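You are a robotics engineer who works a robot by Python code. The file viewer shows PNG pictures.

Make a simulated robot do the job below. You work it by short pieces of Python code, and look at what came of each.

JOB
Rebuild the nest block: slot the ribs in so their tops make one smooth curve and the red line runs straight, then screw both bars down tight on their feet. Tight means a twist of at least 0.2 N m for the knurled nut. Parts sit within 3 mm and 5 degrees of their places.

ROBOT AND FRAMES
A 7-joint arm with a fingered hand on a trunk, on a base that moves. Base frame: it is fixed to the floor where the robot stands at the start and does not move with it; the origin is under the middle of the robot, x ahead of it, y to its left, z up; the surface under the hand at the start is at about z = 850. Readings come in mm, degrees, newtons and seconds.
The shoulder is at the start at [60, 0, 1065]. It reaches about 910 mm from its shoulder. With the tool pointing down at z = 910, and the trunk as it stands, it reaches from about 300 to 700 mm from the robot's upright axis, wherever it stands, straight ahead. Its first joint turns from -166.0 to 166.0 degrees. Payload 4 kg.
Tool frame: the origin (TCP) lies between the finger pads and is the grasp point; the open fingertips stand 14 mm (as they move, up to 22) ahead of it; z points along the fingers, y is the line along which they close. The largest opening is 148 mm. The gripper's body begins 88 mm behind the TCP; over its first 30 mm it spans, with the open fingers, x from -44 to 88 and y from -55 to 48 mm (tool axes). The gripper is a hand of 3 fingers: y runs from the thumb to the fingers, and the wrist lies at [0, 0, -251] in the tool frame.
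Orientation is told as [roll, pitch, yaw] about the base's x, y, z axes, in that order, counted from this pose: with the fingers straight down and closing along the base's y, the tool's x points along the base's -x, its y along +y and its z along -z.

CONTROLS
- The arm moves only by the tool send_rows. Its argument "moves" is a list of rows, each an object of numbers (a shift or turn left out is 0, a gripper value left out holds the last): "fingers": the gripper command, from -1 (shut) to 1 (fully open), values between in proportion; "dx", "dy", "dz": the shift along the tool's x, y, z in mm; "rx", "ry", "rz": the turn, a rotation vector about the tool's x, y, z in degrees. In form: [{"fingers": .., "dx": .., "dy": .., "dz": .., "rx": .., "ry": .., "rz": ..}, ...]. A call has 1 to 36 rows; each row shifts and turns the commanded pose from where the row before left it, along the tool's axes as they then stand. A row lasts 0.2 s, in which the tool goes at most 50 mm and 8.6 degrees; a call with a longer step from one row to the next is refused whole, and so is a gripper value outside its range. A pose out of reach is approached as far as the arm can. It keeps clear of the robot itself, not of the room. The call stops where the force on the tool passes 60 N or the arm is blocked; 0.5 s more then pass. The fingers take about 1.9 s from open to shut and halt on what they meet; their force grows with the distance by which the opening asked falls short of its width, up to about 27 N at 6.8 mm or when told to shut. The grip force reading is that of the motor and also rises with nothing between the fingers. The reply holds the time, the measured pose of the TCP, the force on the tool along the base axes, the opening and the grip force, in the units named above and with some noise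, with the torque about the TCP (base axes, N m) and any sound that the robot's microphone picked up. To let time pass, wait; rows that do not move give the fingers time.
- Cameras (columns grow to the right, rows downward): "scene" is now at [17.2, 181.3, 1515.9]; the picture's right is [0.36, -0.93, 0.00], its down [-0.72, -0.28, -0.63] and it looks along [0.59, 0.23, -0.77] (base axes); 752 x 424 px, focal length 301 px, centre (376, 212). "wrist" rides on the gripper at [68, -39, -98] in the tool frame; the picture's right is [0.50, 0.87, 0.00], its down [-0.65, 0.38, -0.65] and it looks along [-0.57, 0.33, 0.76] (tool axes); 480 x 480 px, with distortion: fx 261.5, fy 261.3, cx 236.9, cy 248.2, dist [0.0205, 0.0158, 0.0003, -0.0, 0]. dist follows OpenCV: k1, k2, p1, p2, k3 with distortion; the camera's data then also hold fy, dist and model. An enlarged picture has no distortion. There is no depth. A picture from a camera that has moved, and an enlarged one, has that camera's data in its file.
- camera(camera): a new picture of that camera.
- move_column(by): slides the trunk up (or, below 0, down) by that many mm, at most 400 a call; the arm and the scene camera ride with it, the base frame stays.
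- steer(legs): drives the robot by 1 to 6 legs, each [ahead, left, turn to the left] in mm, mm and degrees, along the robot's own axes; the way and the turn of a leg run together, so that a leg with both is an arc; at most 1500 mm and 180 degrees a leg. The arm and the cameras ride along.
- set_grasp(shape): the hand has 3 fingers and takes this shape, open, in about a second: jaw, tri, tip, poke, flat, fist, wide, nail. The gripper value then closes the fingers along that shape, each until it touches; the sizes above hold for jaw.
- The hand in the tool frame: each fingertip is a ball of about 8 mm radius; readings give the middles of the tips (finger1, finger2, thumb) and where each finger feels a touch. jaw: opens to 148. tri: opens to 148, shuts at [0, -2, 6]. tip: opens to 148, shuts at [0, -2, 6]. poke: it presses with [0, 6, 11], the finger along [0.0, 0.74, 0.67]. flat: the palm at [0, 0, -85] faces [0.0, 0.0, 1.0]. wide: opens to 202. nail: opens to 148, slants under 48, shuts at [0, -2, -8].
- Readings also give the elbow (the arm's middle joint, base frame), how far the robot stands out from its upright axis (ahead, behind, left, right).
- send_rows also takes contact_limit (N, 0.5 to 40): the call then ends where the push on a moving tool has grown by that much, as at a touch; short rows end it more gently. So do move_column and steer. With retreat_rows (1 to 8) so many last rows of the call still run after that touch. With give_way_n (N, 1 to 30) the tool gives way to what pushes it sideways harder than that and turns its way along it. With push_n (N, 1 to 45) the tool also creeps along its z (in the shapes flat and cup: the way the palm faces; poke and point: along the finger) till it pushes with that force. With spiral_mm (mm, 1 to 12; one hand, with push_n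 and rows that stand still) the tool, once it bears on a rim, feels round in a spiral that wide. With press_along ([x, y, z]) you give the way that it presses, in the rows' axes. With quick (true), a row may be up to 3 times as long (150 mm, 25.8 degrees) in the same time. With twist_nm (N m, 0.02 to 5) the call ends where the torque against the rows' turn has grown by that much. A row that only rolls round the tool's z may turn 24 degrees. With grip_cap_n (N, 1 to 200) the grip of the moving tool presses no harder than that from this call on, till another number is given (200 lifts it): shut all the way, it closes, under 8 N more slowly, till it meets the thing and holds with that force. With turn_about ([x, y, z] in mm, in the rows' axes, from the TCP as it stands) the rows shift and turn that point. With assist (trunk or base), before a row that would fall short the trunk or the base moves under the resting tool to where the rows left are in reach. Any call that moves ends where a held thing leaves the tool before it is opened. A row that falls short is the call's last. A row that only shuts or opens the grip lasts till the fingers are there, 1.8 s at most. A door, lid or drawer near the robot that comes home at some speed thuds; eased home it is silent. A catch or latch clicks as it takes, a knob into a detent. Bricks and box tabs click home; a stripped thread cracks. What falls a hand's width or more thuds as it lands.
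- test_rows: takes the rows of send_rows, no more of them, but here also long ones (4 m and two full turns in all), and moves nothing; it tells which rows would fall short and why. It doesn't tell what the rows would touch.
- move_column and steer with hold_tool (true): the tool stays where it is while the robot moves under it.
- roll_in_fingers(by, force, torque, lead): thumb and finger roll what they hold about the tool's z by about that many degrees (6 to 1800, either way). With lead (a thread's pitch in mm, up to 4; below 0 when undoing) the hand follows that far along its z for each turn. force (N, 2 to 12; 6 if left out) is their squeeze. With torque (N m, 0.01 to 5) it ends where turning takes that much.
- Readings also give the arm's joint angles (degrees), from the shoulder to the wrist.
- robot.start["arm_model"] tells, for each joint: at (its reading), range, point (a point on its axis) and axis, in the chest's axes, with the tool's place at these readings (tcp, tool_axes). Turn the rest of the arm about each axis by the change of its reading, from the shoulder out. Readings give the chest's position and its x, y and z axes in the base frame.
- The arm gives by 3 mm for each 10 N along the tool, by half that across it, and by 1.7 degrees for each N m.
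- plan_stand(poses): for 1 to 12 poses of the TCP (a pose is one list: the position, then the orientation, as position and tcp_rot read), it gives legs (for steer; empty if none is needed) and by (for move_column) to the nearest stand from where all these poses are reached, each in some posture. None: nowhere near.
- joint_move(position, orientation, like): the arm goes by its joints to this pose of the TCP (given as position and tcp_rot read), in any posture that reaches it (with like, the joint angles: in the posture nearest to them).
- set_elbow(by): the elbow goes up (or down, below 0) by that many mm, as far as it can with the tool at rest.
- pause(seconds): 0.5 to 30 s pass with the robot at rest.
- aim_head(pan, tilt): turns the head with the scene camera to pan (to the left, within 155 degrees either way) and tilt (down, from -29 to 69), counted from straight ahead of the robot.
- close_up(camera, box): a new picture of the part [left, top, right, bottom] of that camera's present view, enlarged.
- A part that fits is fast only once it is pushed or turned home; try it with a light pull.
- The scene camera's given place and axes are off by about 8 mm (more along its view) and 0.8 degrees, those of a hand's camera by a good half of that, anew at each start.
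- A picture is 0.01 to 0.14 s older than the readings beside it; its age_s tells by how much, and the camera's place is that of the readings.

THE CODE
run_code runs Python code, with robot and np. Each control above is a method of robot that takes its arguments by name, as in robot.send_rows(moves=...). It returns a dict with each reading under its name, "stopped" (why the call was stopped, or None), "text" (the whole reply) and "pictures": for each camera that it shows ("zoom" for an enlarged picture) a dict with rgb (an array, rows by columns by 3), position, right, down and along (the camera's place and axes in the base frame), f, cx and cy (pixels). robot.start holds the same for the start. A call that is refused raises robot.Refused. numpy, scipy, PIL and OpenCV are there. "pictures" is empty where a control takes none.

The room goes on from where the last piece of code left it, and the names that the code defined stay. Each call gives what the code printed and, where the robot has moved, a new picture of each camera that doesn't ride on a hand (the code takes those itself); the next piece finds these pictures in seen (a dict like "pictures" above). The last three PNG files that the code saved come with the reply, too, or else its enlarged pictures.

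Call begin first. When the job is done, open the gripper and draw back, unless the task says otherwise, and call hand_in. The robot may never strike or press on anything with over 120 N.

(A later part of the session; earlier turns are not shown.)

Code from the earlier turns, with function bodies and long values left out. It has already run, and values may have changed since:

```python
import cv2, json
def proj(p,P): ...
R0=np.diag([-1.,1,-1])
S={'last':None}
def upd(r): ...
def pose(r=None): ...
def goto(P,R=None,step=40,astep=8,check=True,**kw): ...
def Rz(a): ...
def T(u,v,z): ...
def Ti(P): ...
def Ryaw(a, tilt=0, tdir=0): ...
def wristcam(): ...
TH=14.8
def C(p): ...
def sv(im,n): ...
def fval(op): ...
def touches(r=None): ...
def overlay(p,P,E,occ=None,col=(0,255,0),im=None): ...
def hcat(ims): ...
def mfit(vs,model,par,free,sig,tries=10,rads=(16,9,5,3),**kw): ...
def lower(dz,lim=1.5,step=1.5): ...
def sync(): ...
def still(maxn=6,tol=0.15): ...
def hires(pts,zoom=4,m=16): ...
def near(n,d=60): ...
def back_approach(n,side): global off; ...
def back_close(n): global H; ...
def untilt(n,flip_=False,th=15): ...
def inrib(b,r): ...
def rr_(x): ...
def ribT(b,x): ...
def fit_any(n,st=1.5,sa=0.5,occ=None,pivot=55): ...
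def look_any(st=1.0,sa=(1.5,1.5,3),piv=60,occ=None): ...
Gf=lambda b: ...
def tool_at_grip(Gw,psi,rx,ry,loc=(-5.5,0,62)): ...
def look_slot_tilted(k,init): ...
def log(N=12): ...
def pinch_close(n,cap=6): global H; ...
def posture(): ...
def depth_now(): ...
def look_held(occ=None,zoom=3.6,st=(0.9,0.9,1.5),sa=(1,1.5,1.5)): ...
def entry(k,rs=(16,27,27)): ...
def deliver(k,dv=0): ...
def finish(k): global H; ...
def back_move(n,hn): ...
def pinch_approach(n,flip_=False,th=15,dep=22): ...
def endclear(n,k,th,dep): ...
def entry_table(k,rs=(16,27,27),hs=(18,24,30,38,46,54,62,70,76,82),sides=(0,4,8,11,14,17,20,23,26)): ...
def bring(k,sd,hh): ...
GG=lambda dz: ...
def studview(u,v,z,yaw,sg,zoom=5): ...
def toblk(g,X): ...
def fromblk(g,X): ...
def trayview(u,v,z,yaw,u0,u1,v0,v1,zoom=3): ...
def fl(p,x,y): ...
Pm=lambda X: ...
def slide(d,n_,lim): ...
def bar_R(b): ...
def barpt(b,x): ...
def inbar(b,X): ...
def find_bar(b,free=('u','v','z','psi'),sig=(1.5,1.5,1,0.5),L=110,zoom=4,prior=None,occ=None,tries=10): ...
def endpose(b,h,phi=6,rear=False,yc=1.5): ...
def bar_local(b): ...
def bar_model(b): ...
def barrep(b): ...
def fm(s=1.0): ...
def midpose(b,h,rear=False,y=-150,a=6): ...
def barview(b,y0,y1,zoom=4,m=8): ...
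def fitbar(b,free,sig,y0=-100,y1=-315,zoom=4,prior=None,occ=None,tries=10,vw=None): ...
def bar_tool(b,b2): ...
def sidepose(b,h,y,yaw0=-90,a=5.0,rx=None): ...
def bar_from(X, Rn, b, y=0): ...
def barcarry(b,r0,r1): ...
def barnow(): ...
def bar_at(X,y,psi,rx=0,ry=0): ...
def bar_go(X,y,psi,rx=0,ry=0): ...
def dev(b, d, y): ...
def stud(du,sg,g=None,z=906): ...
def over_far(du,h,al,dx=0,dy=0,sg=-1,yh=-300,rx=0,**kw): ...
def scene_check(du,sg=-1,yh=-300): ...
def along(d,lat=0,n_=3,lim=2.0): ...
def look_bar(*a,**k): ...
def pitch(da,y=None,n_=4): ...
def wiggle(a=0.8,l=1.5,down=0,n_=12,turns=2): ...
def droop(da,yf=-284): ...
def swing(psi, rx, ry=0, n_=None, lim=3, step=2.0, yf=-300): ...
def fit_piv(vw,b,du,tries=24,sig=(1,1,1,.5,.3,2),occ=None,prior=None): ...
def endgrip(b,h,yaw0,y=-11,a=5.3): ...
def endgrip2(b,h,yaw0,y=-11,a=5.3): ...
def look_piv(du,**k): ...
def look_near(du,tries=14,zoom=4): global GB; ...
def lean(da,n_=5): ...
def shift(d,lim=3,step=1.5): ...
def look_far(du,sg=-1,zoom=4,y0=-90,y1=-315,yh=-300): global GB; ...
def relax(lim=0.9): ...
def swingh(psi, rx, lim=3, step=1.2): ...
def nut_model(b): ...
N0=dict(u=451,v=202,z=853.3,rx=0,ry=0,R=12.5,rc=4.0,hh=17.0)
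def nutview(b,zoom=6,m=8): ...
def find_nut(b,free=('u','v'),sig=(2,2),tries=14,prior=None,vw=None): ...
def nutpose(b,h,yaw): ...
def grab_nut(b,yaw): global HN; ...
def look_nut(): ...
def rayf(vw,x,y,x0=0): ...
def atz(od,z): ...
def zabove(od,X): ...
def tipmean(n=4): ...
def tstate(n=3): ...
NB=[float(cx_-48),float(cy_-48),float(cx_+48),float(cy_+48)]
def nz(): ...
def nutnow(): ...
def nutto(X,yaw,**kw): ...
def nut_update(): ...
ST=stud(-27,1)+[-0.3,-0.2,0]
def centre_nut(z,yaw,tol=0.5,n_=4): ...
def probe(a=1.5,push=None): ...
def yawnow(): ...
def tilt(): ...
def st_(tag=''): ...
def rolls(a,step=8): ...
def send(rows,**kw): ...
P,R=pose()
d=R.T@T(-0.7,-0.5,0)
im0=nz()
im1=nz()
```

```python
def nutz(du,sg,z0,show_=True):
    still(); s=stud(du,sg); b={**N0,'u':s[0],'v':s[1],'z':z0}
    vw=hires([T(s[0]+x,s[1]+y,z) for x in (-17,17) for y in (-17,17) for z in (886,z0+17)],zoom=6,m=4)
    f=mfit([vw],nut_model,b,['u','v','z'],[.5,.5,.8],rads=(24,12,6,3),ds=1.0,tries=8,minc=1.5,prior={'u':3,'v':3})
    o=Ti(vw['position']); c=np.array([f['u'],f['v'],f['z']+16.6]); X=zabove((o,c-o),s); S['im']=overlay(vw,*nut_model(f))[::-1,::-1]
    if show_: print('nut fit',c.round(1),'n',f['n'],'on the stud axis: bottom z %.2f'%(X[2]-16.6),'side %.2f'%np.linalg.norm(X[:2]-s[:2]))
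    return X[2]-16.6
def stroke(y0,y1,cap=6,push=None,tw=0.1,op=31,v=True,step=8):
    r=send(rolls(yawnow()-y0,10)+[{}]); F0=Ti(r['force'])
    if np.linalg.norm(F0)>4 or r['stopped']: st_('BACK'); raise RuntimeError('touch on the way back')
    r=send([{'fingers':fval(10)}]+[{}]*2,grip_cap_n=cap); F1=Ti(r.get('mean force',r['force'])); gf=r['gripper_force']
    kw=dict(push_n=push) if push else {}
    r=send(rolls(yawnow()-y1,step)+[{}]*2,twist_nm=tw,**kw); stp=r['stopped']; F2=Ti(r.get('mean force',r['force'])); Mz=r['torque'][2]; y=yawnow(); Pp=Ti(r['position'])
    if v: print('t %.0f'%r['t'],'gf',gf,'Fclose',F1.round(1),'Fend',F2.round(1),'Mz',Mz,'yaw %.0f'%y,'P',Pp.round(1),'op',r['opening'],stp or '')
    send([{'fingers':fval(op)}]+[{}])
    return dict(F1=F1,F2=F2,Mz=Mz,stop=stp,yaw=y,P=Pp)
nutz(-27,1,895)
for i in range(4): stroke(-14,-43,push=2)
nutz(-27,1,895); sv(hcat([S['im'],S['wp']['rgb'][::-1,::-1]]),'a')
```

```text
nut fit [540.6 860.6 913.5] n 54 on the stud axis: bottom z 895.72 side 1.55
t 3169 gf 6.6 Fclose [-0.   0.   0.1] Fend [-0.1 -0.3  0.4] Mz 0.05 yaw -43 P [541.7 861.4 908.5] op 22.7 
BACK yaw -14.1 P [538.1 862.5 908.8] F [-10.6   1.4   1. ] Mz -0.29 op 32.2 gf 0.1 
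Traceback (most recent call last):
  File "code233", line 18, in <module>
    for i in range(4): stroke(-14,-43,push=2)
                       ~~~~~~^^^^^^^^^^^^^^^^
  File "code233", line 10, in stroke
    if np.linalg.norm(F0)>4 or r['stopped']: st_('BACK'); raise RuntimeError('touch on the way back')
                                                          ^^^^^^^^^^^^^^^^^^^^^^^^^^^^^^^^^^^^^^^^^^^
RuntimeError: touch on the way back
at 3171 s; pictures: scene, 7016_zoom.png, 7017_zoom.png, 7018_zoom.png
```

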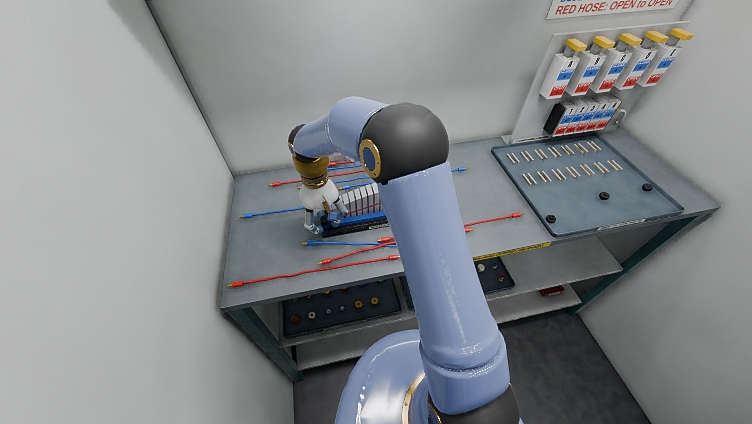

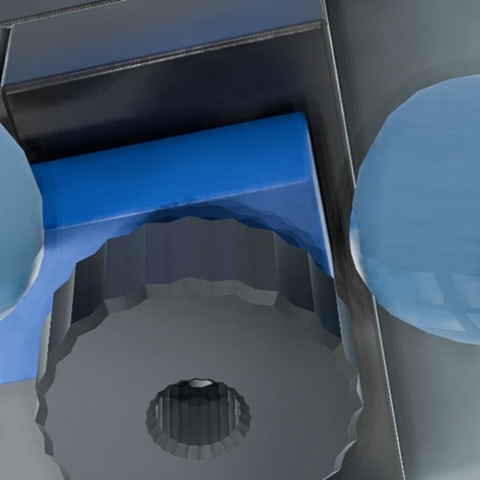

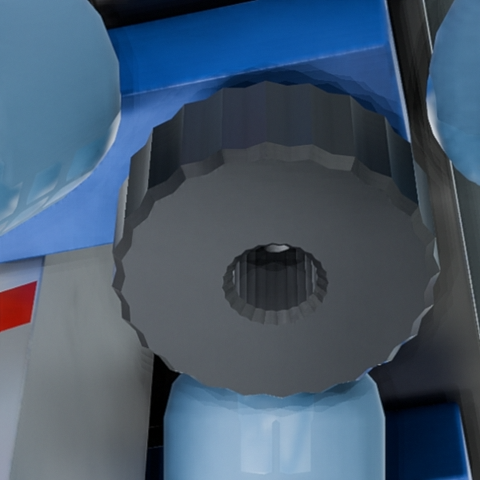

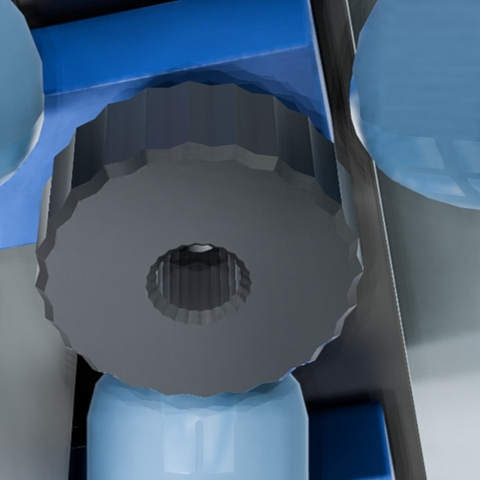

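```python
print(S['last']['text']); print(touches()); p0=wristcam()
send(rolls(12,6)+[{}]*3); sync(); st_('away'); print(touches(),tilt())
p1=S['wp']; sv(hcat([p0['rgb'][::-1,::-1],p1['rgb'][::-1,::-1],nz()]),'a')
```

```text
t: 3171.4
position: [299.9, 971.3, 908.8]
tcp_rot: [-0.5, 0.6, 0.7]
force: [-10.6, -1.4, 1.0]
torque: [-0.07, 0.12, -0.29]
opening: 32.2
gripper_force: 0.1
shape: tip
fingertips: [[20.2, 11.8, 6.4], [-21.2, 12.2, 6.7], [-0.1, -24.7, 6.2]]
touch: [-, -, [-4.7, -26.1, 15.2]]
joint angles: [-11.7, 35.8, 12.5, 91.4, -9.0, 54.7, -50.2]
elbow: [84.3, 797.0, 1316.4]
joints allow a turn about the tool's z of: [270.0, -150.0]
trunk travel left (down, up): [-503.0, 87.0]
robot x, y, heading: [-170.5, 675.9, 13.3]
stands out: [594.0, 296.0, 325.0, 286.0]
chest position: [-175.5, 678.8, 1067.2]
chest axes: [[0.9733, 0.2294, 0.001], [-0.2294, 0.9733, -0.0002], [-0.001, -0.0001, 1.0]]
head pan, tilt: [-10.0, 50.1]
[None, None, [536.1, 835.9, 893.8]]
away yaw -26.0 P [541.7 861.3 907.5] F [-2.4 -0.1  0.2] Mz -0.06 op 30.5 gf 0.2 
[None, None, [535.3, 836.3, 893.0]] [-0.1  -0.28]
at 3173 s; pictures: scene, a.png
```

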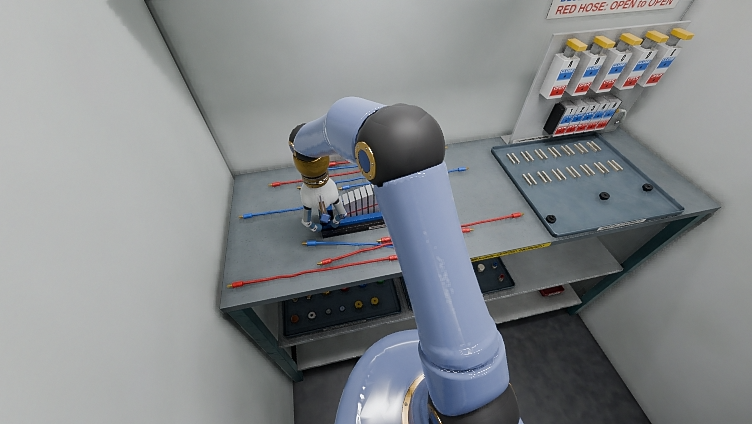

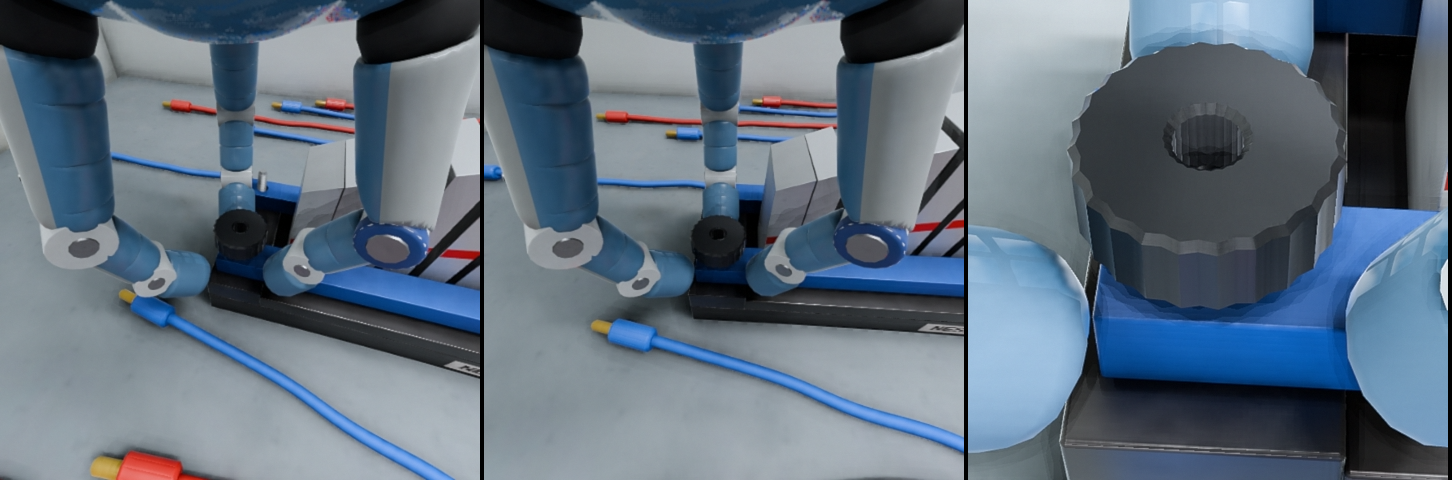

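```python
P,R=pose(); goto(T(541.9,861.2,912.3),Ryaw(-28),step=2); still(); st_('up'); print(touches())
def stroke(y0,y1,cap=6,dz=0,tw=0.1,op=31,v=True,step=8,lead=0):
    r=send(rolls(yawnow()-y0,10)+[{}],twist_nm=0.12); F0=Ti(r['force'])
    if np.linalg.norm(F0)>4 or r['stopped']: st_('BACK'); print(touches()); raise RuntimeError('touch on the way back')
    r=send([{'fingers':fval(10)}]+[{}]*3,grip_cap_n=cap); F1=Ti(r.get('mean force',r['force'])); gf=r['gripper_force']; M1=r['torque'][2]
    rows=[dict(x) for x in rolls(yawnow()-y1,step)]; rows[0]['dz']=dz+lead
    r=send(rows+[{}]*2,twist_nm=tw); stp=r['stopped']; F2=Ti(r.get('mean force',r['force'])); Mz=r['torque'][2]; y=yawnow(); Pp=Ti(r['position'])
    if v: print('t %.0f'%r['t'],'gf',gf,'Fclose',F1.round(1),M1,'Fend',F2.round(1),'Mz',Mz,'yaw %.0f'%y,'P',Pp.round(1),'op',r['opening'],stp or '')
    send([{'fingers':fval(op)}]+[{'dz':-dz if not stp else 0}])
    return dict(F1=F1,F2=F2,Mz=Mz,stop=stp,yaw=y,P=Pp)
nutz(-27,1,895); im0=nz()
for i in range(4): stroke(-14,-43,dz=0.8)
nutz(-27,1,895); sv(hcat([im0,nz(),S['wp']['rgb'][::-1,::-1]]),'a')
```

```text
up yaw -27.7 P [542.7 861.3 911.8] F [-0.1  0.   0.1] Mz 0.0 op 32.5 gf 0.1 
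[None, None, None]
nut fit [540.6 860.6 912.7] n 62 on the stud axis: bottom z 894.55 side 1.23
t 3178 gf 5.3 Fclose [-0.1  0.7  0.1] 0.05 Fend [-0.6  0.8  0.7] Mz 0.02 yaw -43 P [542.6 861.2 912.5] op 24.5 
t 3184 gf 5.1 Fclose [0.1 0.3 0.2] -0.01 Fend [-0.6  0.2  0.1] Mz 0.03 yaw -43 P [542.4 862.4 911.7] op 26.6 
t 3189 gf 4.3 Fclose [-0.3  0.2  0.5] 0.0 Fend [-0.5 -0.9  1.1] Mz 0.0 yaw -43 P [543.3 860.6 911.1] op 23.6 
t 3194 gf 5.5 Fclose [-0.1  0.6  0.2] 0.02 Fend [ 0.   0.3 -0.1] Mz 0.04 yaw -43 P [542.6 862.4 911.3] op 25.6 
nut fit [541.3 861.3 912.9] n 54 on the stud axis: bottom z 895.85 side 0.69
at 3196 s; pictures: scene, a.png
```

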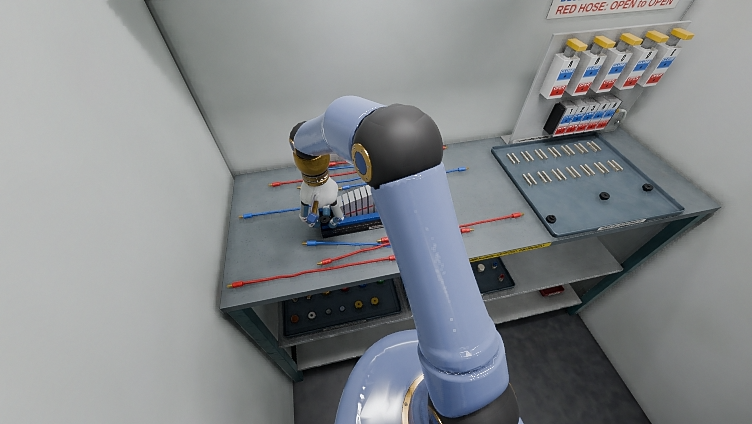

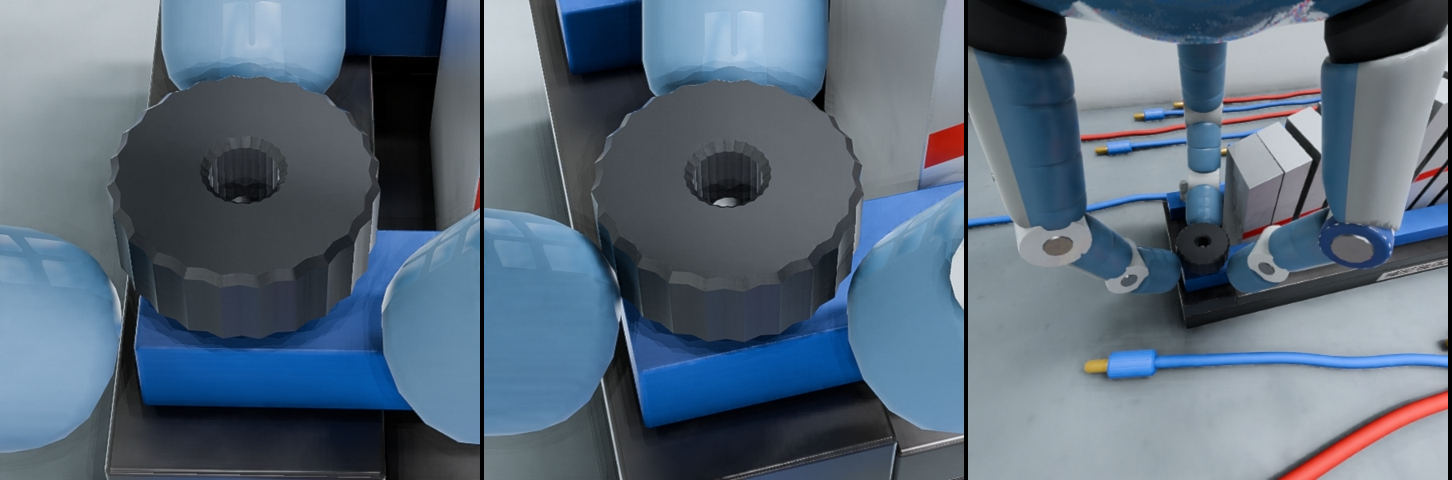

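```python
import time
t0=time.time(); im0=nz()
for i in range(12):
    o=stroke(-14,-43,dz=0.0,lead=0.08)
    if o['stop']: break
print(time.time()-t0); nutz(-27,1,895); sv(hcat([im0,nz(),S['wp']['rgb'][::-1,::-1]]),'a')
```

```text
t 3200 gf 4.1 Fclose [0.  0.1 0.1] -0.03 Fend [-0.2 -0.8 -0. ] Mz 0.05 yaw -43 P [542.2 861.3 912. ] op 22.0 
t 3205 gf 5.8 Fclose [-0.1 -0.   0.4] -0.04 Fend [-0.9 -0.6  0.1] Mz 0.04 yaw -43 P [544.4 861.1 911.3] op 20.4 
t 3210 gf 4.7 Fclose [ 0.1 -0.5  0.2] 0.0 Fend [-0.3  0.1  0. ] Mz 0.02 yaw -43 P [544.1 861.  910.9] op 21.3 
t 3216 gf 4.6 Fclose [-0.3 -0.2  0.1] 0.03 Fend [-0.9 -0.3  0.5] Mz 0.04 yaw -43 P [542.8 862.5 911.8] op 20.9 
t 3221 gf 4.4 Fclose [0.3 0.3 0. ] 0.05 Fend [-0.3 -0.  -0.1] Mz 0.02 yaw -43 P [542.8 862.1 910.9] op 25.1 
t 3225 gf 5.6 Fclose [-0.1  0.1  0.2] 0.04 Fend [-0.6 -1.3  0.4] Mz 0.06 yaw -43 P [542.5 862.  911.3] op 21.5 
t 3230 gf 4.0 Fclose [-0.   0.2  0.1] 0.01 Fend [0.3 0.7 0.5] Mz 0.09 yaw -43 P [542.  862.2 912. ] op 21.8 
t 3236 gf 4.7 Fclose [0.1 0.  0.2] 0.03 Fend [-0.4 -0.4 -0.1] Mz 0.05 yaw -43 P [542.7 862.2 910.8] op 22.6 
t 3240 gf 4.3 Fclose [0.1 0.1 0.2] 0.0 Fend [-0.5 -0.3  0.3] Mz 0.0 yaw -43 P [543.2 861.6 910.4] op 22.0 
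t 3246 gf 5.5 Fclose [-0.1 -0.3  0.1] -0.06 Fend [-1.  -0.3 -0.3] Mz 0.0 yaw -43 P [542.5 861.7 910.2] op 21.4 
t 3251 gf 4.5 Fclose [-0.2  0.1  0.3] 0.0 Fend [-0.3 -0.   0.5] Mz 0.0 yaw -43 P [542.6 861.7 911.9] op 21.2 
t 3256 gf 6.1 Fclose [-0.1 -0.1  0.1] 0.02 Fend [-0.9 -0.6 -0.4] Mz 0.04 yaw -43 P [542.7 862.  911.5] op 20.4 
132.45841336250305
nut fit [541.2 861.4 912.1] n 65 on the stud axis: bottom z 895.00 side 0.59
at 3258 s; pictures: scene, a.png
```

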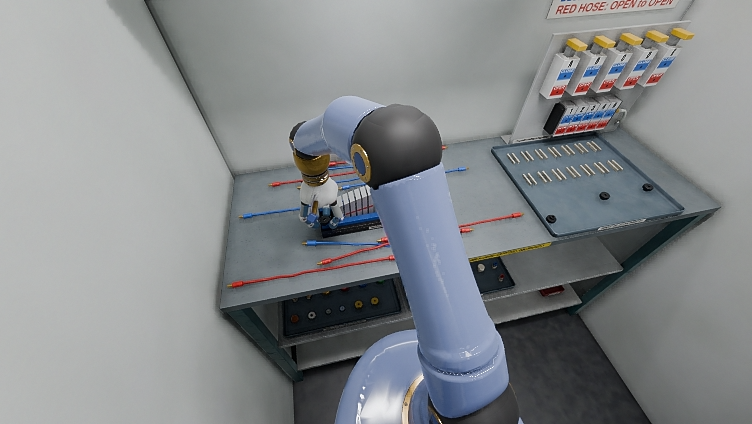

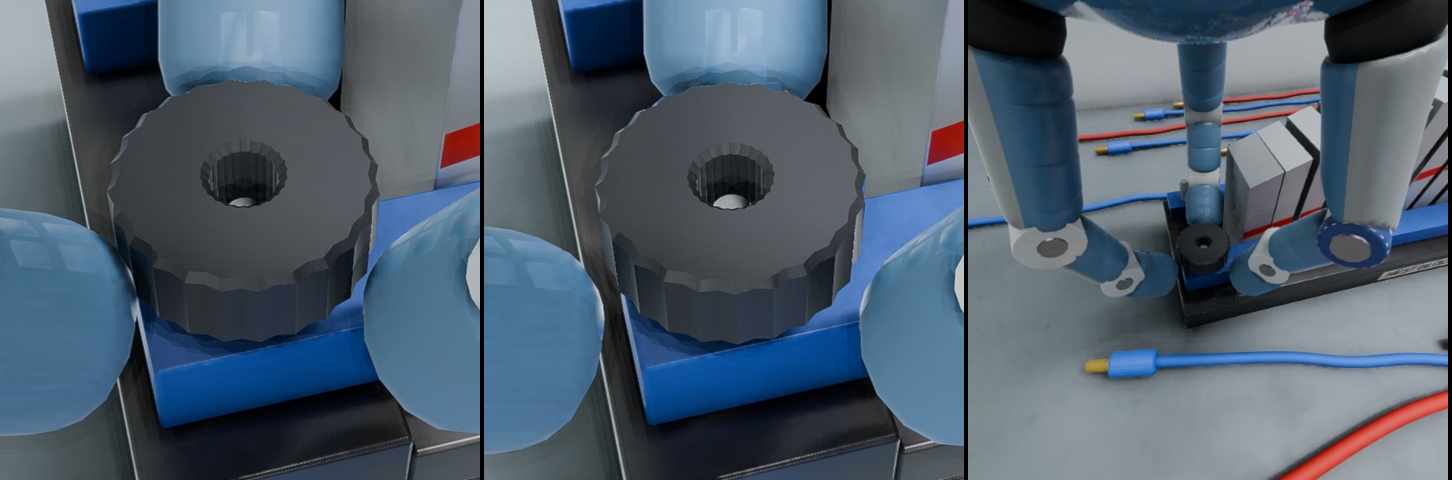

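```python
def stroke(y0,y1,cap=9,tw=0.1,op=31,v=True,step=10,lead=0):
    r=send(rolls(yawnow()-y0,15)+[{}]); F0=Ti(r['force'])
    if np.linalg.norm(F0)>4 or r['stopped']: st_('BACK'); print(touches()); raise RuntimeError('touch on the way back')
    r=send([{'fingers':fval(10)}]+[{}]*2,grip_cap_n=cap); F1=Ti(r.get('mean force',r['force'])); gf=r['gripper_force']; M1=r['torque'][2]
    rows=[dict(x) for x in rolls(yawnow()-y1,step)]; rows[0]['dz']=lead
    r=send(rows+[{}],twist_nm=tw); stp=r['stopped']; F2=Ti(r.get('mean force',r['force'])); Mz=r['torque'][2]; y=yawnow(); Pp=Ti(r['position'])
    if v: print('t %.0f'%r['t'],'gf',gf,'Fc',F1.round(1),M1,'Fe',F2.round(1),'Mz',Mz,'yaw %.0f'%y,'P',Pp.round(1),'op',r['opening'],stp or '')
    send([{'fingers':fval(op)}])
    return dict(F1=F1,F2=F2,Mz=Mz,stop=stp,yaw=y,P=Pp)
t0=time.time(); im0=nz()
for i in range(16):
    o=stroke(-14,-43,lead=0.06)
    if o['stop']: break
print(time.time()-t0); nutz(-27,1,894); sv(hcat([im0,nz(),S['wp']['rgb'][::-1,::-1]]),'a')
```

```text
t 3262 gf 6.0 Fc [-0.2 -0.4  0. ] 0.02 Fe [-0.4 -0.8  0. ] Mz 0.07 yaw -43 P [542.7 861.  912.8] op 21.8 
t 3266 gf 6.7 Fc [0.  0.  0.3] 0.03 Fe [ 0.2 -1.4 -0.7] Mz 0.01 yaw -43 P [543.4 862.1 910. ] op 21.3 
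t 3270 gf 9.1 Fc [-0.5 -0.1  0.3] 0.02 Fe [-0.3 -1.6  0.6] Mz 0.0 yaw -43 P [542.7 861.5 910.7] op 20.3 
t 3274 gf 6.7 Fc [0.1 0.2 0.3] 0.03 Fe [-1.3 -0.4 -0.3] Mz 0.03 yaw -43 P [544.  863.  910.5] op 21.9 
t 3279 gf 8.8 Fc [-0.3 -0.7  0.4] 0.08 Fe [-0.7  1.1  0. ] Mz 0.01 yaw -43 P [542.5 862.2 910.2] op 21.5 
t 3283 gf 9.2 Fc [-0.3 -0.3  0.2] 0.04 Fe [-1.3 -0.6  0.6] Mz 0.03 yaw -43 P [541.7 861.6 910.1] op 20.9 
t 3288 gf 9.3 Fc [-0.2 -0.3  0.1] -0.01 Fe [-2.3 -0.9 -0.4] Mz 0.01 yaw -43 P [542.9 862.7 910.4] op 19.7 
t 3292 gf 9.4 Fc [-0.  -0.2  0.2] 0.03 Fe [-0.8 -1.5  0.5] Mz 0.02 yaw -43 P [541.7 862.3 909.9] op 22.7 
t 3296 gf 9.0 Fc [-0.1 -0.2  0.4] 0.05 Fe [-0.3 -1.1  0.2] Mz 0.02 yaw -43 P [541.9 861.9 910. ] op 21.4 
t 3301 gf 8.6 Fc [-0.2  0.2  0.3] 0.02 Fe [-0.7 -0.5  0. ] Mz 0.03 yaw -43 P [541.8 862.1 909.6] op 23.8 
t 3306 gf 8.8 Fc [0.2 0.2 0.1] 0.0 Fe [-0.5 -0.5 -0.2] Mz 0.03 yaw -43 P [542.2 861.9 909.8] op 26.0 
t 3310 gf 9.2 Fc [0.1 0.5 0. ] 0.05 Fe [-1.8  0.3  0.6] Mz -0.03 yaw -43 P [543.3 861.4 910.3] op 25.7 
t 3314 gf 6.6 Fc [ 0.1 -0.1  0.4] 0.03 Fe [-0.7 -0.4 -0.3] Mz 0.01 yaw -43 P [542.3 861.9 909.9] op 22.0 
t 3319 gf 8.1 Fc [-0.4 -0.2  0.2] 0.06 Fe [0.  0.  0.6] Mz 0.02 yaw -43 P [542.5 861.7 909.5] op 20.5 
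t 3324 gf 9.2 Fc [0.2 0.4 0.2] 0.03 Fe [ 1.6  0.5 -0.1] Mz 0.0 yaw -43 P [543.1 861.9 911.6] op 24.2 
t 3328 gf 8.7 Fc [-0.2 -0.6  0.3] 0.04 Fe [ 0.1  0.3 -0.3] Mz 0.03 yaw -43 P [542.9 862.  911.3] op 21.1 
147.02934217453003
nut fit [539.9 862.1 911.4] n 64 on the stud axis: bottom z 892.57 side 0.19
at 3330 s; pictures: scene, a.png
```

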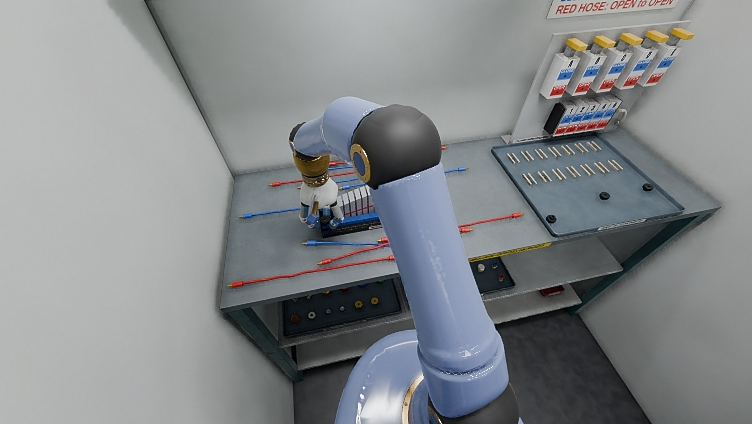

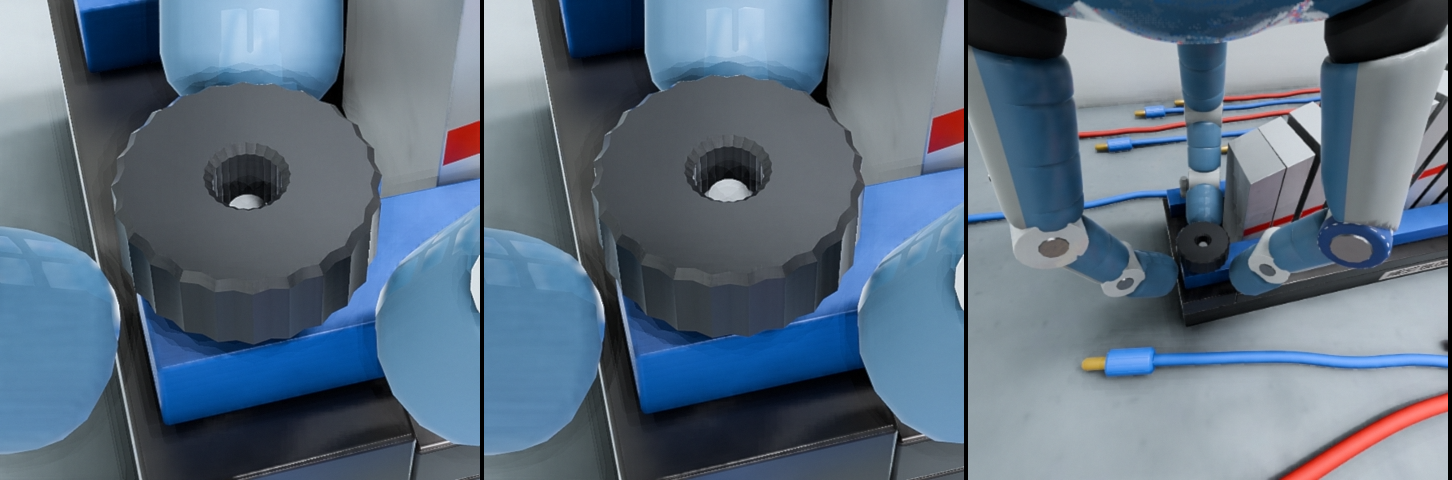

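```python
t0=time.time(); im0=nz()
for i in range(24):
    o=stroke(-14,-43,lead=0.0)
    if o['stop']: break
print(time.time()-t0); nutz(-27,1,893); sv(hcat([im0,nz(),S['wp']['rgb'][::-1,::-1]]),'a')
```

```text
t 3333 gf 6.1 Fc [0.2 0.3 0.3] 0.04 Fe [-0.8 -1.1  0.9] Mz 0.03 yaw -43 P [542.5 861.6 910.3] op 21.5 
t 3338 gf 8.4 Fc [0.3 0.1 0.2] 0.03 Fe [-0.1  1.3 -1.3] Mz 0.03 yaw -43 P [541.6 861.4 908.9] op 21.7 
t 3342 gf 7.4 Fc [-0.   0.1  0.2] 0.01 Fe [-0.6 -0.2  0.4] Mz 0.05 yaw -43 P [543.5 860.8 908.6] op 22.4 
t 3347 gf 8.2 Fc [-0.2 -0.1  0.2] 0.03 Fe [-1.4  0.1  0.1] Mz 0.03 yaw -43 P [543.9 860.7 908.2] op 21.9 
t 3351 gf 6.5 Fc [-0.   0.1  0.5] 0.0 Fe [-0.7  0.7  0.3] Mz -0.03 yaw -43 P [542.  860.8 909.8] op 20.8 
t 3355 gf 9.1 Fc [0.1 0.  0.3] 0.03 Fe [-0.   1.1  0.3] Mz 0.08 yaw -43 P [542.1 862.1 909.4] op 19.2 
t 3360 gf 8.8 Fc [ 0.  -0.3  0.3] 0.03 Fe [ 0.  -1.5 -1.2] Mz 0.03 yaw -43 P [542.  861.7 910.3] op 22.0 
t 3365 gf 9.0 Fc [-0.1 -0.2  0.1] 0.06 Fe [-0.7  0.3  0.5] Mz 0.04 yaw -43 P [542.1 861.7 910.1] op 21.0 
t 3369 gf 9.3 Fc [0.2 0.2 0.2] 0.0 Fe [-1.4  0.2 -0.3] Mz 0.02 yaw -43 P [542.6 861.8 909.7] op 21.9 
t 3374 gf 7.5 Fc [ 0.3 -0.4  0.3] 0.04 Fe [-0.5 -0.8 -0.1] Mz 0.01 yaw -43 P [541.8 861.1 908.5] op 22.5 
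t 3379 gf 6.1 Fc [ 0.4 -0.5  0.1] 0.04 Fe [ 1.  -0.9 -0.1] Mz 0.01 yaw -43 P [543.  862.  907.5] op 21.6 
t 3384 gf 6.7 Fc [0.1 0.1 0.2] 0.05 Fe [ 0.7 -0.5  0.3] Mz 0.01 yaw -43 P [542.2 863.9 910.4] op 21.4 
t 3388 gf 8.7 Fc [0.2 0.2 0.2] 0.04 Fe [-0.5  0.7  0.2] Mz 0.02 yaw -43 P [542.6 862.1 909.1] op 21.4 
t 3393 gf 9.1 Fc [ 0.2  0.2 -0.2] 0.02 Fe [-1.1  2.2  0.2] Mz -0.01 yaw -43 P [541.7 861.8 909.3] op 24.0 
t 3398 gf 6.7 Fc [0.2 0.2 0.5] 0.0 Fe [-0.5 -0.3 -0.6] Mz 0.05 yaw -43 P [542.4 861.2 910.1] op 20.5 
t 3403 gf 6.4 Fc [ 0.2 -0.2  0. ] 0.02 Fe [-0.2  0.9  0. ] Mz 0.02 yaw -43 P [543.6 860.7 909.8] op 22.6 
t 3408 gf 9.1 Fc [0.3 0.1 0.2] 0.02 Fe [-1.6 -0.2  0.5] Mz -0.01 yaw -43 P [544.5 862.1 909.9] op 21.8 
t 3412 gf 9.0 Fc [-0.2 -0.3  0.3] 0.02 Fe [-0.6  0.2  0.3] Mz 0.04 yaw -43 P [541.7 862.3 909.4] op 21.0 
t 3417 gf 6.0 Fc [ 0.2 -0.2  0.4] 0.03 Fe [-0.3 -0.8 -0.2] Mz 0.06 yaw -43 P [542.2 862.3 909.6] op 21.5 
t 3422 gf 5.5 Fc [-0.2 -0.1  0. ] 0.04 Fe [-0.7 -0.  -0.1] Mz 0.03 yaw -43 P [541.7 861.  909.7] op 21.1 
t 3427 gf 9.0 Fc [-0.3  0.6  0.4] 0.01 Fe [-0.1 -0.5  0.6] Mz 0.09 yaw -43 P [543.1 861.7 909.1] op 22.4 
t 3432 gf 9.1 Fc [-0.1  0.2 -0. ] 0.03 Fe [-1.2  0.4  0.1] Mz 0.08 yaw -43 P [541.7 863.  908.8] op 24.5 
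t 3437 gf 8.6 Fc [-0.  -0.4  0. ] -0.01 Fe [-3.   1.5  0.5] Mz 0.16 yaw -43 P [541.6 862.4 908.7] op 21.3 stopped in row 4: the torque grew by the amount asked; the commanded pose is now the measured one
261.6879131793976
nut fit [540.4 861.7 908.2] n 58 on the stud axis: bottom z 890.01 side 0.47
at 3439 s; pictures: scene, a.png
```

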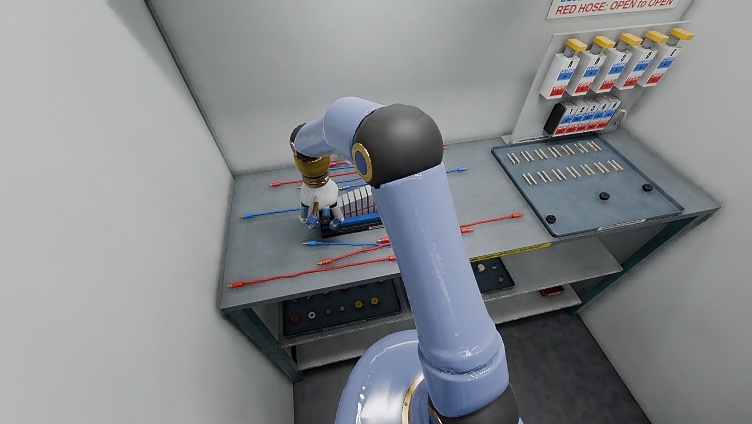

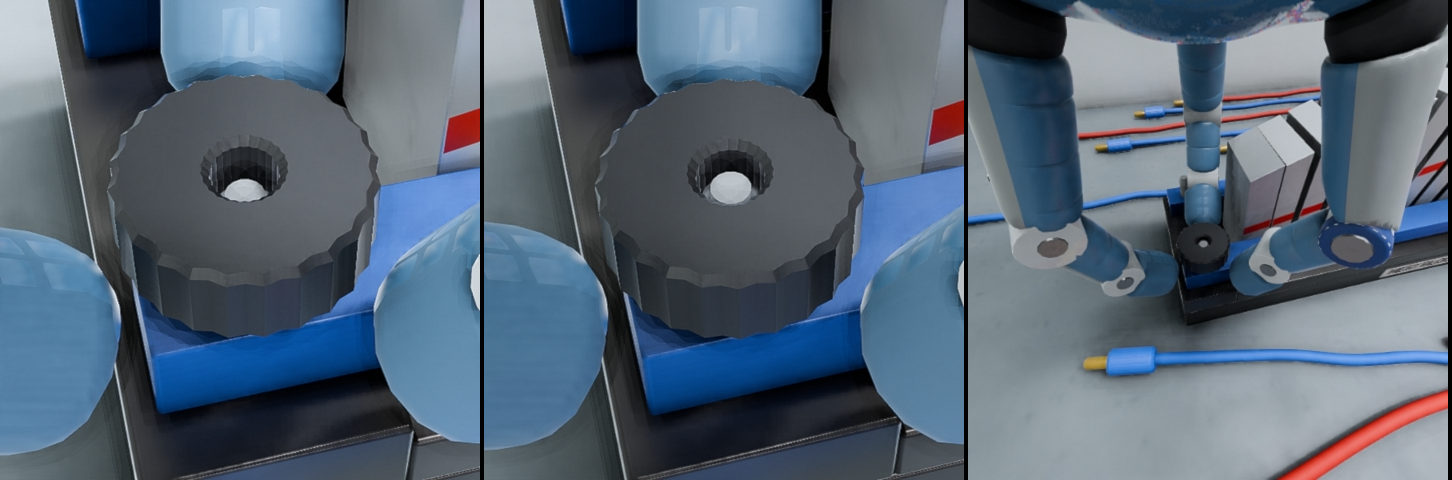

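```python
def mz(n=3):
    M=[];F=[]
    for i in range(n):
        r=upd(robot.pause(seconds=0.5)); M.append(r['torque'][2]); F.append(r['mean force'])
    return float(np.mean(M)),Ti(np.mean(F,0))
def tighten(y0,y1,target=0.3,cap=18,da=2.0,op=31):
    r=send(rolls(yawnow()-y0,10)+[{}]*2); M0,F0=mz(5); print('free: Mz %.3f'%M0,F0.round(1),touches())
    if np.linalg.norm(F0)>2: raise RuntimeError('touch')
    send([{'fingers':fval(10)}]+[{}]*5,grip_cap_n=cap); M1,F1=mz(2); print('shut: Mz %.3f'%M1,F1.round(1),'gf',S['last']['gripper_force'],touches()); ia=nz(); best=0
    while yawnow()-da>y1:
        r=send([{'rz':da/2}]*2+[{}]); M,F=mz(2); print('yaw %.1f'%yawnow(),'M %.3f'%(M-M0),'F',F.round(1),'gf',S['last']['gripper_force'],[l for l in (r['text']+S['last']['text']).split('\n') if 'sound' in l or 'crack' in l]); best=max(best,M-M0)
        if M-M0>target: break
    M,F=mz(5); print('hold M %.3f'%(M-M0),F.round(1),touches()); ib=nz()
    send([{'fingers':fval(op)}]+[{}]*2); S['im']=hcat([ia,ib,nz()]); return M-M0
P,R=pose(); goto(T(541.8,861.8,909.6),Ryaw(-35),step=2); still(); st_()
tighten(-18,-42); sv(S['im'],'a')
```

```text
yaw -34.9 P [542.6 861.6 909.8] F [-0.1 -0.2 -0.3] Mz 0.0 op 30.6 gf 0.0 
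free: Mz 0.010 [ 0.1  0.1 -0.1] [None, None, None]
shut: Mz -0.035 [ 0.7  0.1 -0.2] gf 18.0 [[534.4, 871.8, 904.1], [555.6, 865.4, 903.0], [538.7, 850.3, 904.3]]
yaw -20.1 M -0.035 F [-0.3 -0.4 -0. ] gf 17.5 []
yaw -21.8 M 0.020 F [ 1.5 -0.8 -2.2] gf 18.3 []
yaw -24.1 M 0.070 F [ 2.  -1.5  0. ] gf 17.9 []
yaw -25.9 M 0.110 F [-0.7 -0.4 -0.2] gf 18.2 []
yaw -27.7 M 0.100 F [ 1.8 -1.1  0.1] gf 18.2 []
yaw -29.6 M 0.100 F [-0.5 -0.8 -0.4] gf 18.2 []
yaw -32.0 M 0.105 F [ 2.4 -0.7 -0.4] gf 18.0 []
yaw -33.8 M 0.090 F [ 2.2 -0.1  0.2] gf 17.9 []
yaw -35.6 M 0.150 F [-0.5 -0.6 -0.1] gf 18.3 []
yaw -37.6 M 0.130 F [ 2.2 -1.1 -0.5] gf 18.2 []
yaw -39.8 M 0.130 F [ 2.7 -0.8 -0.3] gf 18.9 []
yaw -41.5 M 0.135 F [ 2.2 -0.9 -0.2] gf 18.3 []
hold M 0.144 [ 2.3 -0.7 -0. ] [[538.6, 874.1, 905.1], [553.5, 858.7, 904.4], [535.0, 852.0, 905.2]]
at 3473 s; pictures: scene, a.png
```

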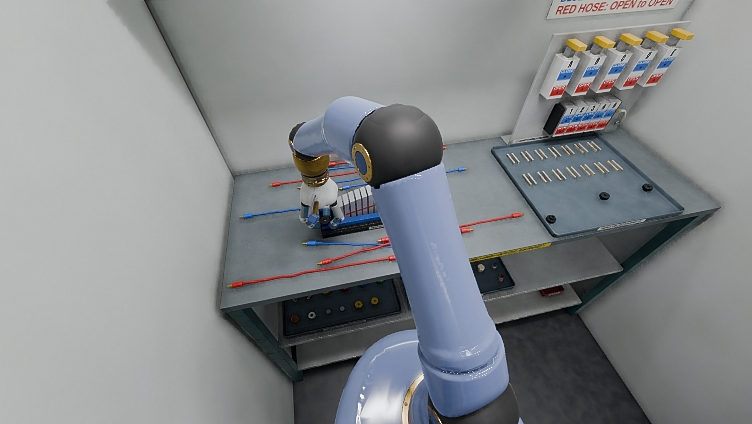

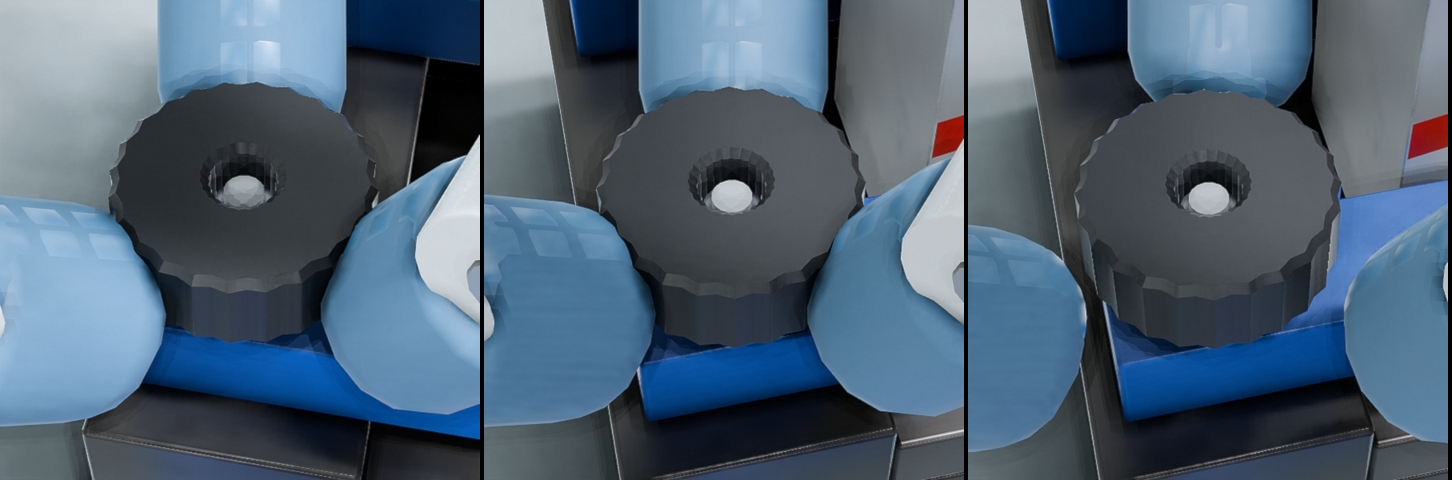

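```python
from scipy.ndimage import map_coordinates
def knurl(zt=908.0,c=None):
    p=C(robot.close_up(camera='wrist',box=NB)['pictures']['zoom']); g=p['rgb'].astype(float).mean(2); P,R=pose()
    if c is None: c=Ti(P)[:2]
    # rectify
    xs=np.arange(-18,18.01,0.1); U,V=np.meshgrid(xs,xs); X=np.stack([U+c[0],V+c[1],np.full_like(U,zt)],-1).reshape(-1,3)@Rz(TH).T
    q=proj(p,X); im=map_coordinates(g,[q[:,1]-.5,q[:,0]-.5],order=1,mode='nearest').reshape(U.shape)
    return im,p
def kphase(im,cam_az):
    # centre from the edge ring, then the phase of the knurls
    gy,gx=np.gradient(cv2.GaussianBlur(im,(0,0),1.5)); G=np.minimum(np.hypot(gx,gy),4); a=np.radians(np.arange(0,360,1.0)); best=None
    for du in np.arange(-4,4.01,0.25):
        for dv in np.arange(-4,4.01,0.25):
            s=max(map_coordinates(G,[180+10*(dv+r_*np.sin(a)),180+10*(du+r_*np.cos(a))],order=1).mean() for r_ in (12.3,12.6))
            if best is None or s>best[0]: best=(s,du,dv)
    _,du,dv=best; a=np.radians(cam_az+180+np.arange(-75,75.1,0.5)); rr=np.arange(11.3,13.6,0.05)
    Gp=np.array([map_coordinates(np.hypot(gx,gy),[180+10*(dv+r_*np.sin(a)),180+10*(du+r_*np.cos(a))],order=1) for r_ in rr])
    w=Gp**3; re=(w*rr[:,None]).sum(0)/w.sum(0); re-=np.polyval(np.polyfit(a-a.mean(),re,4),a-a.mean()); out={}
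    for k_ in (20,22,24,26): z=(re*np.hanning(len(a))*np.exp(-1j*k_*a)).sum()/len(a)*4; out[k_]=(round(abs(z),2),round(-np.degrees(np.angle(z))/k_%(360/k_),1))
    return du,dv,out
sync(); im,p=knurl(); print(kphase(im,210+yawnow())); sv(np.clip(im*2,0,255).astype(np.uint8)[::-1],'a')
```

```text
(np.float64(-1.0), np.float64(0.0), {20: (np.float64(0.06), np.float64(5.2)), 22: (np.float64(0.03), np.float64(7.0)), 24: (np.float64(0.1), np.float64(6.2)), 26: (np.float64(0.11), np.float64(4.1))})
at 3473 s; pictures: a.png
```

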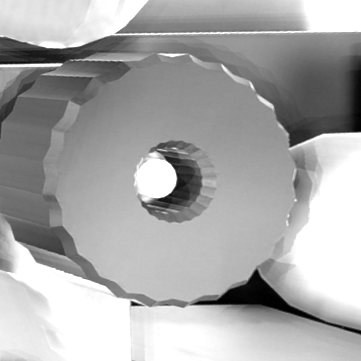

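```python
def tighten(y0,y1,target=0.3,cap=18,da=3.0,op=31):
    r=send(rolls(yawnow()-y0,10)+[{}]*2); M0,F0=mz(4); print('free: Mz %.3f'%M0,F0.round(1),touches())
    if np.linalg.norm(F0)>2: raise RuntimeError('touch')
    send([{'fingers':fval(10)}]+[{}]*5,grip_cap_n=cap); M1,F1=mz(2); print('shut: Mz %.3f'%M1,F1.round(1),'gf',S['last']['gripper_force']); strips=[nz()[262:332]]
    while yawnow()-da>y1-1:
        r=send([{'rz':da/2}]*2+[{}]); M,F=mz(2); print('yaw %.1f'%yawnow(),'M %.3f'%(M-M0),'F',F.round(1),'gf',S['last']['gripper_force'],[l for l in (r['text']+S['last']['text']).split('\n') if 'sound' in l or 'crack' in l] or ''); strips.append(nz()[262:332])
        if M-M0>target: break
    M,F=mz(5); print('hold M %.3f'%(M-M0),F.round(1),touches())
    send([{'fingers':fval(op)}]+[{}]*2); strips.append(nz()[262:332]); S['im']=np.clip(np.vstack(strips).astype(float)*1.8,0,255).astype(np.uint8); return M-M0
tighten(-14,-43,cap=22); sv(S['im'],'a')
```

```text
free: Mz -0.013 [-0.   0.  -0.1] [None, None, None]
shut: Mz 0.045 [-0.5 -0.5 -0.3] gf 21.8
yaw -17.1 M 0.163 F [-1.6 -0.2 -0.7] gf 22.3 
yaw -19.9 M 0.158 F [-1.2 -0.6 -0.2] gf 22.2 
yaw -23.1 M 0.168 F [-0.5  2.3 -0.1] gf 21.9 
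yaw -26.1 M 0.198 F [-0.6  2.9  0. ] gf 21.8 
yaw -29.1 M 0.178 F [-0.4  1.7  0.1] gf 22.2 
yaw -31.9 M 0.203 F [0.2 0.6 0. ] gf 21.8 
yaw -34.9 M 0.182 F [-0.5  0.7  0.1] gf 22.4 
yaw -38.0 M 0.208 F [2.1 1.7 0.1] gf 21.6 
yaw -40.8 M 0.203 F [-0.6  0.7  0. ] gf 22.0 
yaw -43.7 M 0.233 F [ 0.5  0.9 -0.2] gf 22.0 
hold M 0.223 [-0.2  1.6  0.1] [[538.7, 874.0, 905.4], [554.3, 857.1, 905.2], [533.2, 853.1, 905.6]]
at 3502 s; pictures: scene, a.png
```

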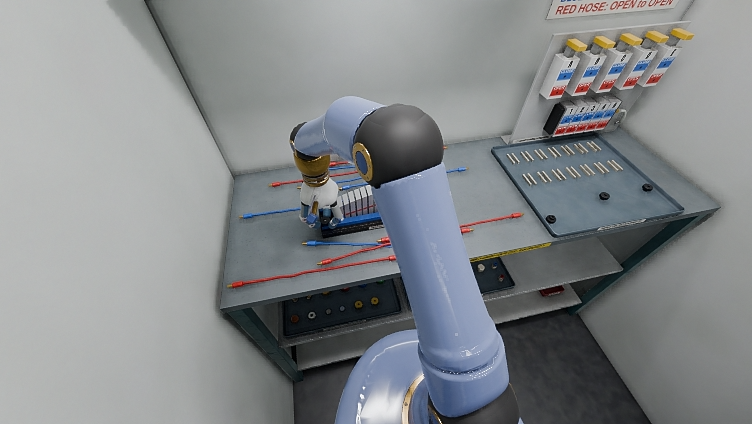

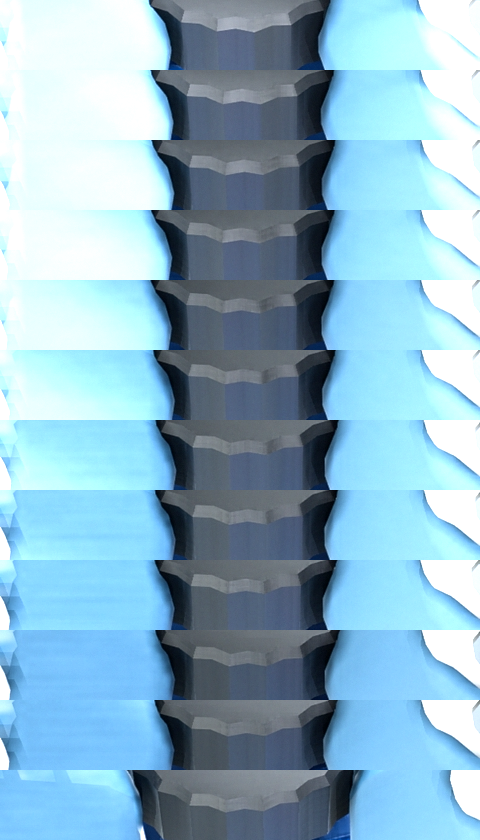

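```python
tighten(-14,-43,cap=22,target=0.31,da=4.8); sv(S['im'],'a')
```

```text
free: Mz 0.002 [ 0.4 -0.  -0. ] [None, None, None]
shut: Mz 0.070 [ 0.6 -0.9 -0.1] gf 22.6
yaw -18.6 M 0.177 F [ 0.1 -0.9  0.1] gf 22.2 
yaw -23.6 M 0.077 F [-2.  -2.8  0. ] gf 21.9 
yaw -28.5 M 0.062 F [-1.6 -3.4  0.1] gf 21.8 
yaw -33.3 M 0.077 F [ 1.1 -2.4 -0.3] gf 21.8 
yaw -38.2 M 0.057 F [ 2.6 -1.8  0.3] gf 21.9 
yaw -42.8 M 0.118 F [ 1.3 -1.1  0.7] gf 22.5 
hold M 0.183 [ 1.6 -0.1  0.4] [[539.3, 876.2, 905.9], [555.3, 860.7, 906.4], [533.9, 854.0, 905.6]]
at 3523 s; pictures: scene, a.png
```

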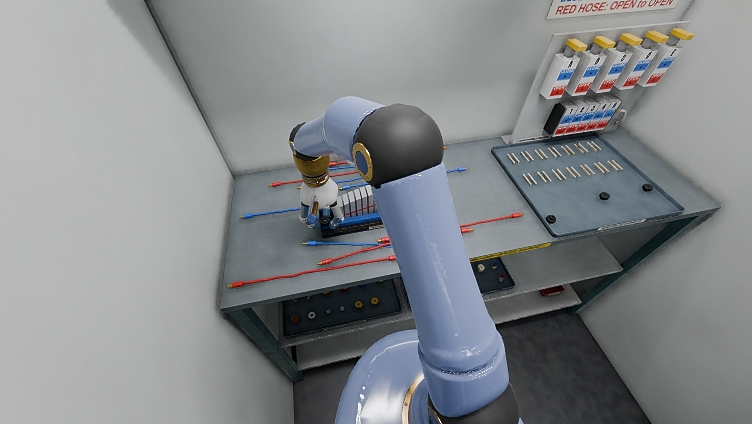

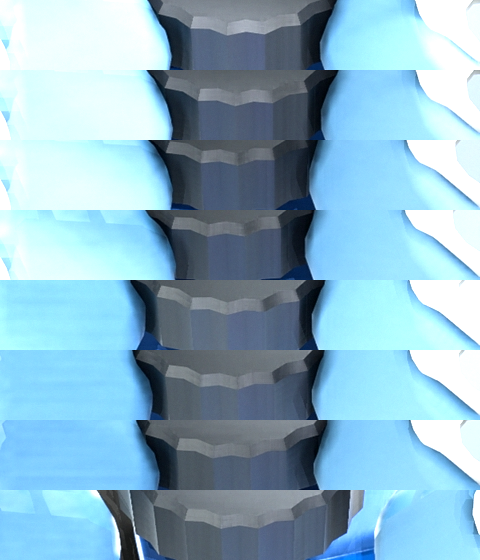

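```python
still(); st_(); print(S['last']['raw'],S['last']['position'],tilt(),S['last']['fingertips']); nutz(-27,1,891); sv(hcat([nz(),S['im'],S['wp']['rgb'][::-1,::-1]]),'a')
```

```text
yaw -43.1 P [542.7 861.6 910. ] F [ 0.2  0.4 -0.1] Mz -0.02 op 30.3 gf 0.0 
[303.7, 972.7, 911.3] [304.588, 971.65, 909.985] [-0.11 -0.08] [[19.6, 10.3, 5.0], [-19.4, 11.5, 5.9], [0.1, -22.7, 5.9]]
nut fit [540.7 861.8 908.7] n 66 on the stud axis: bottom z 890.83 side 0.32
at 3524 s; pictures: scene, a.png
```

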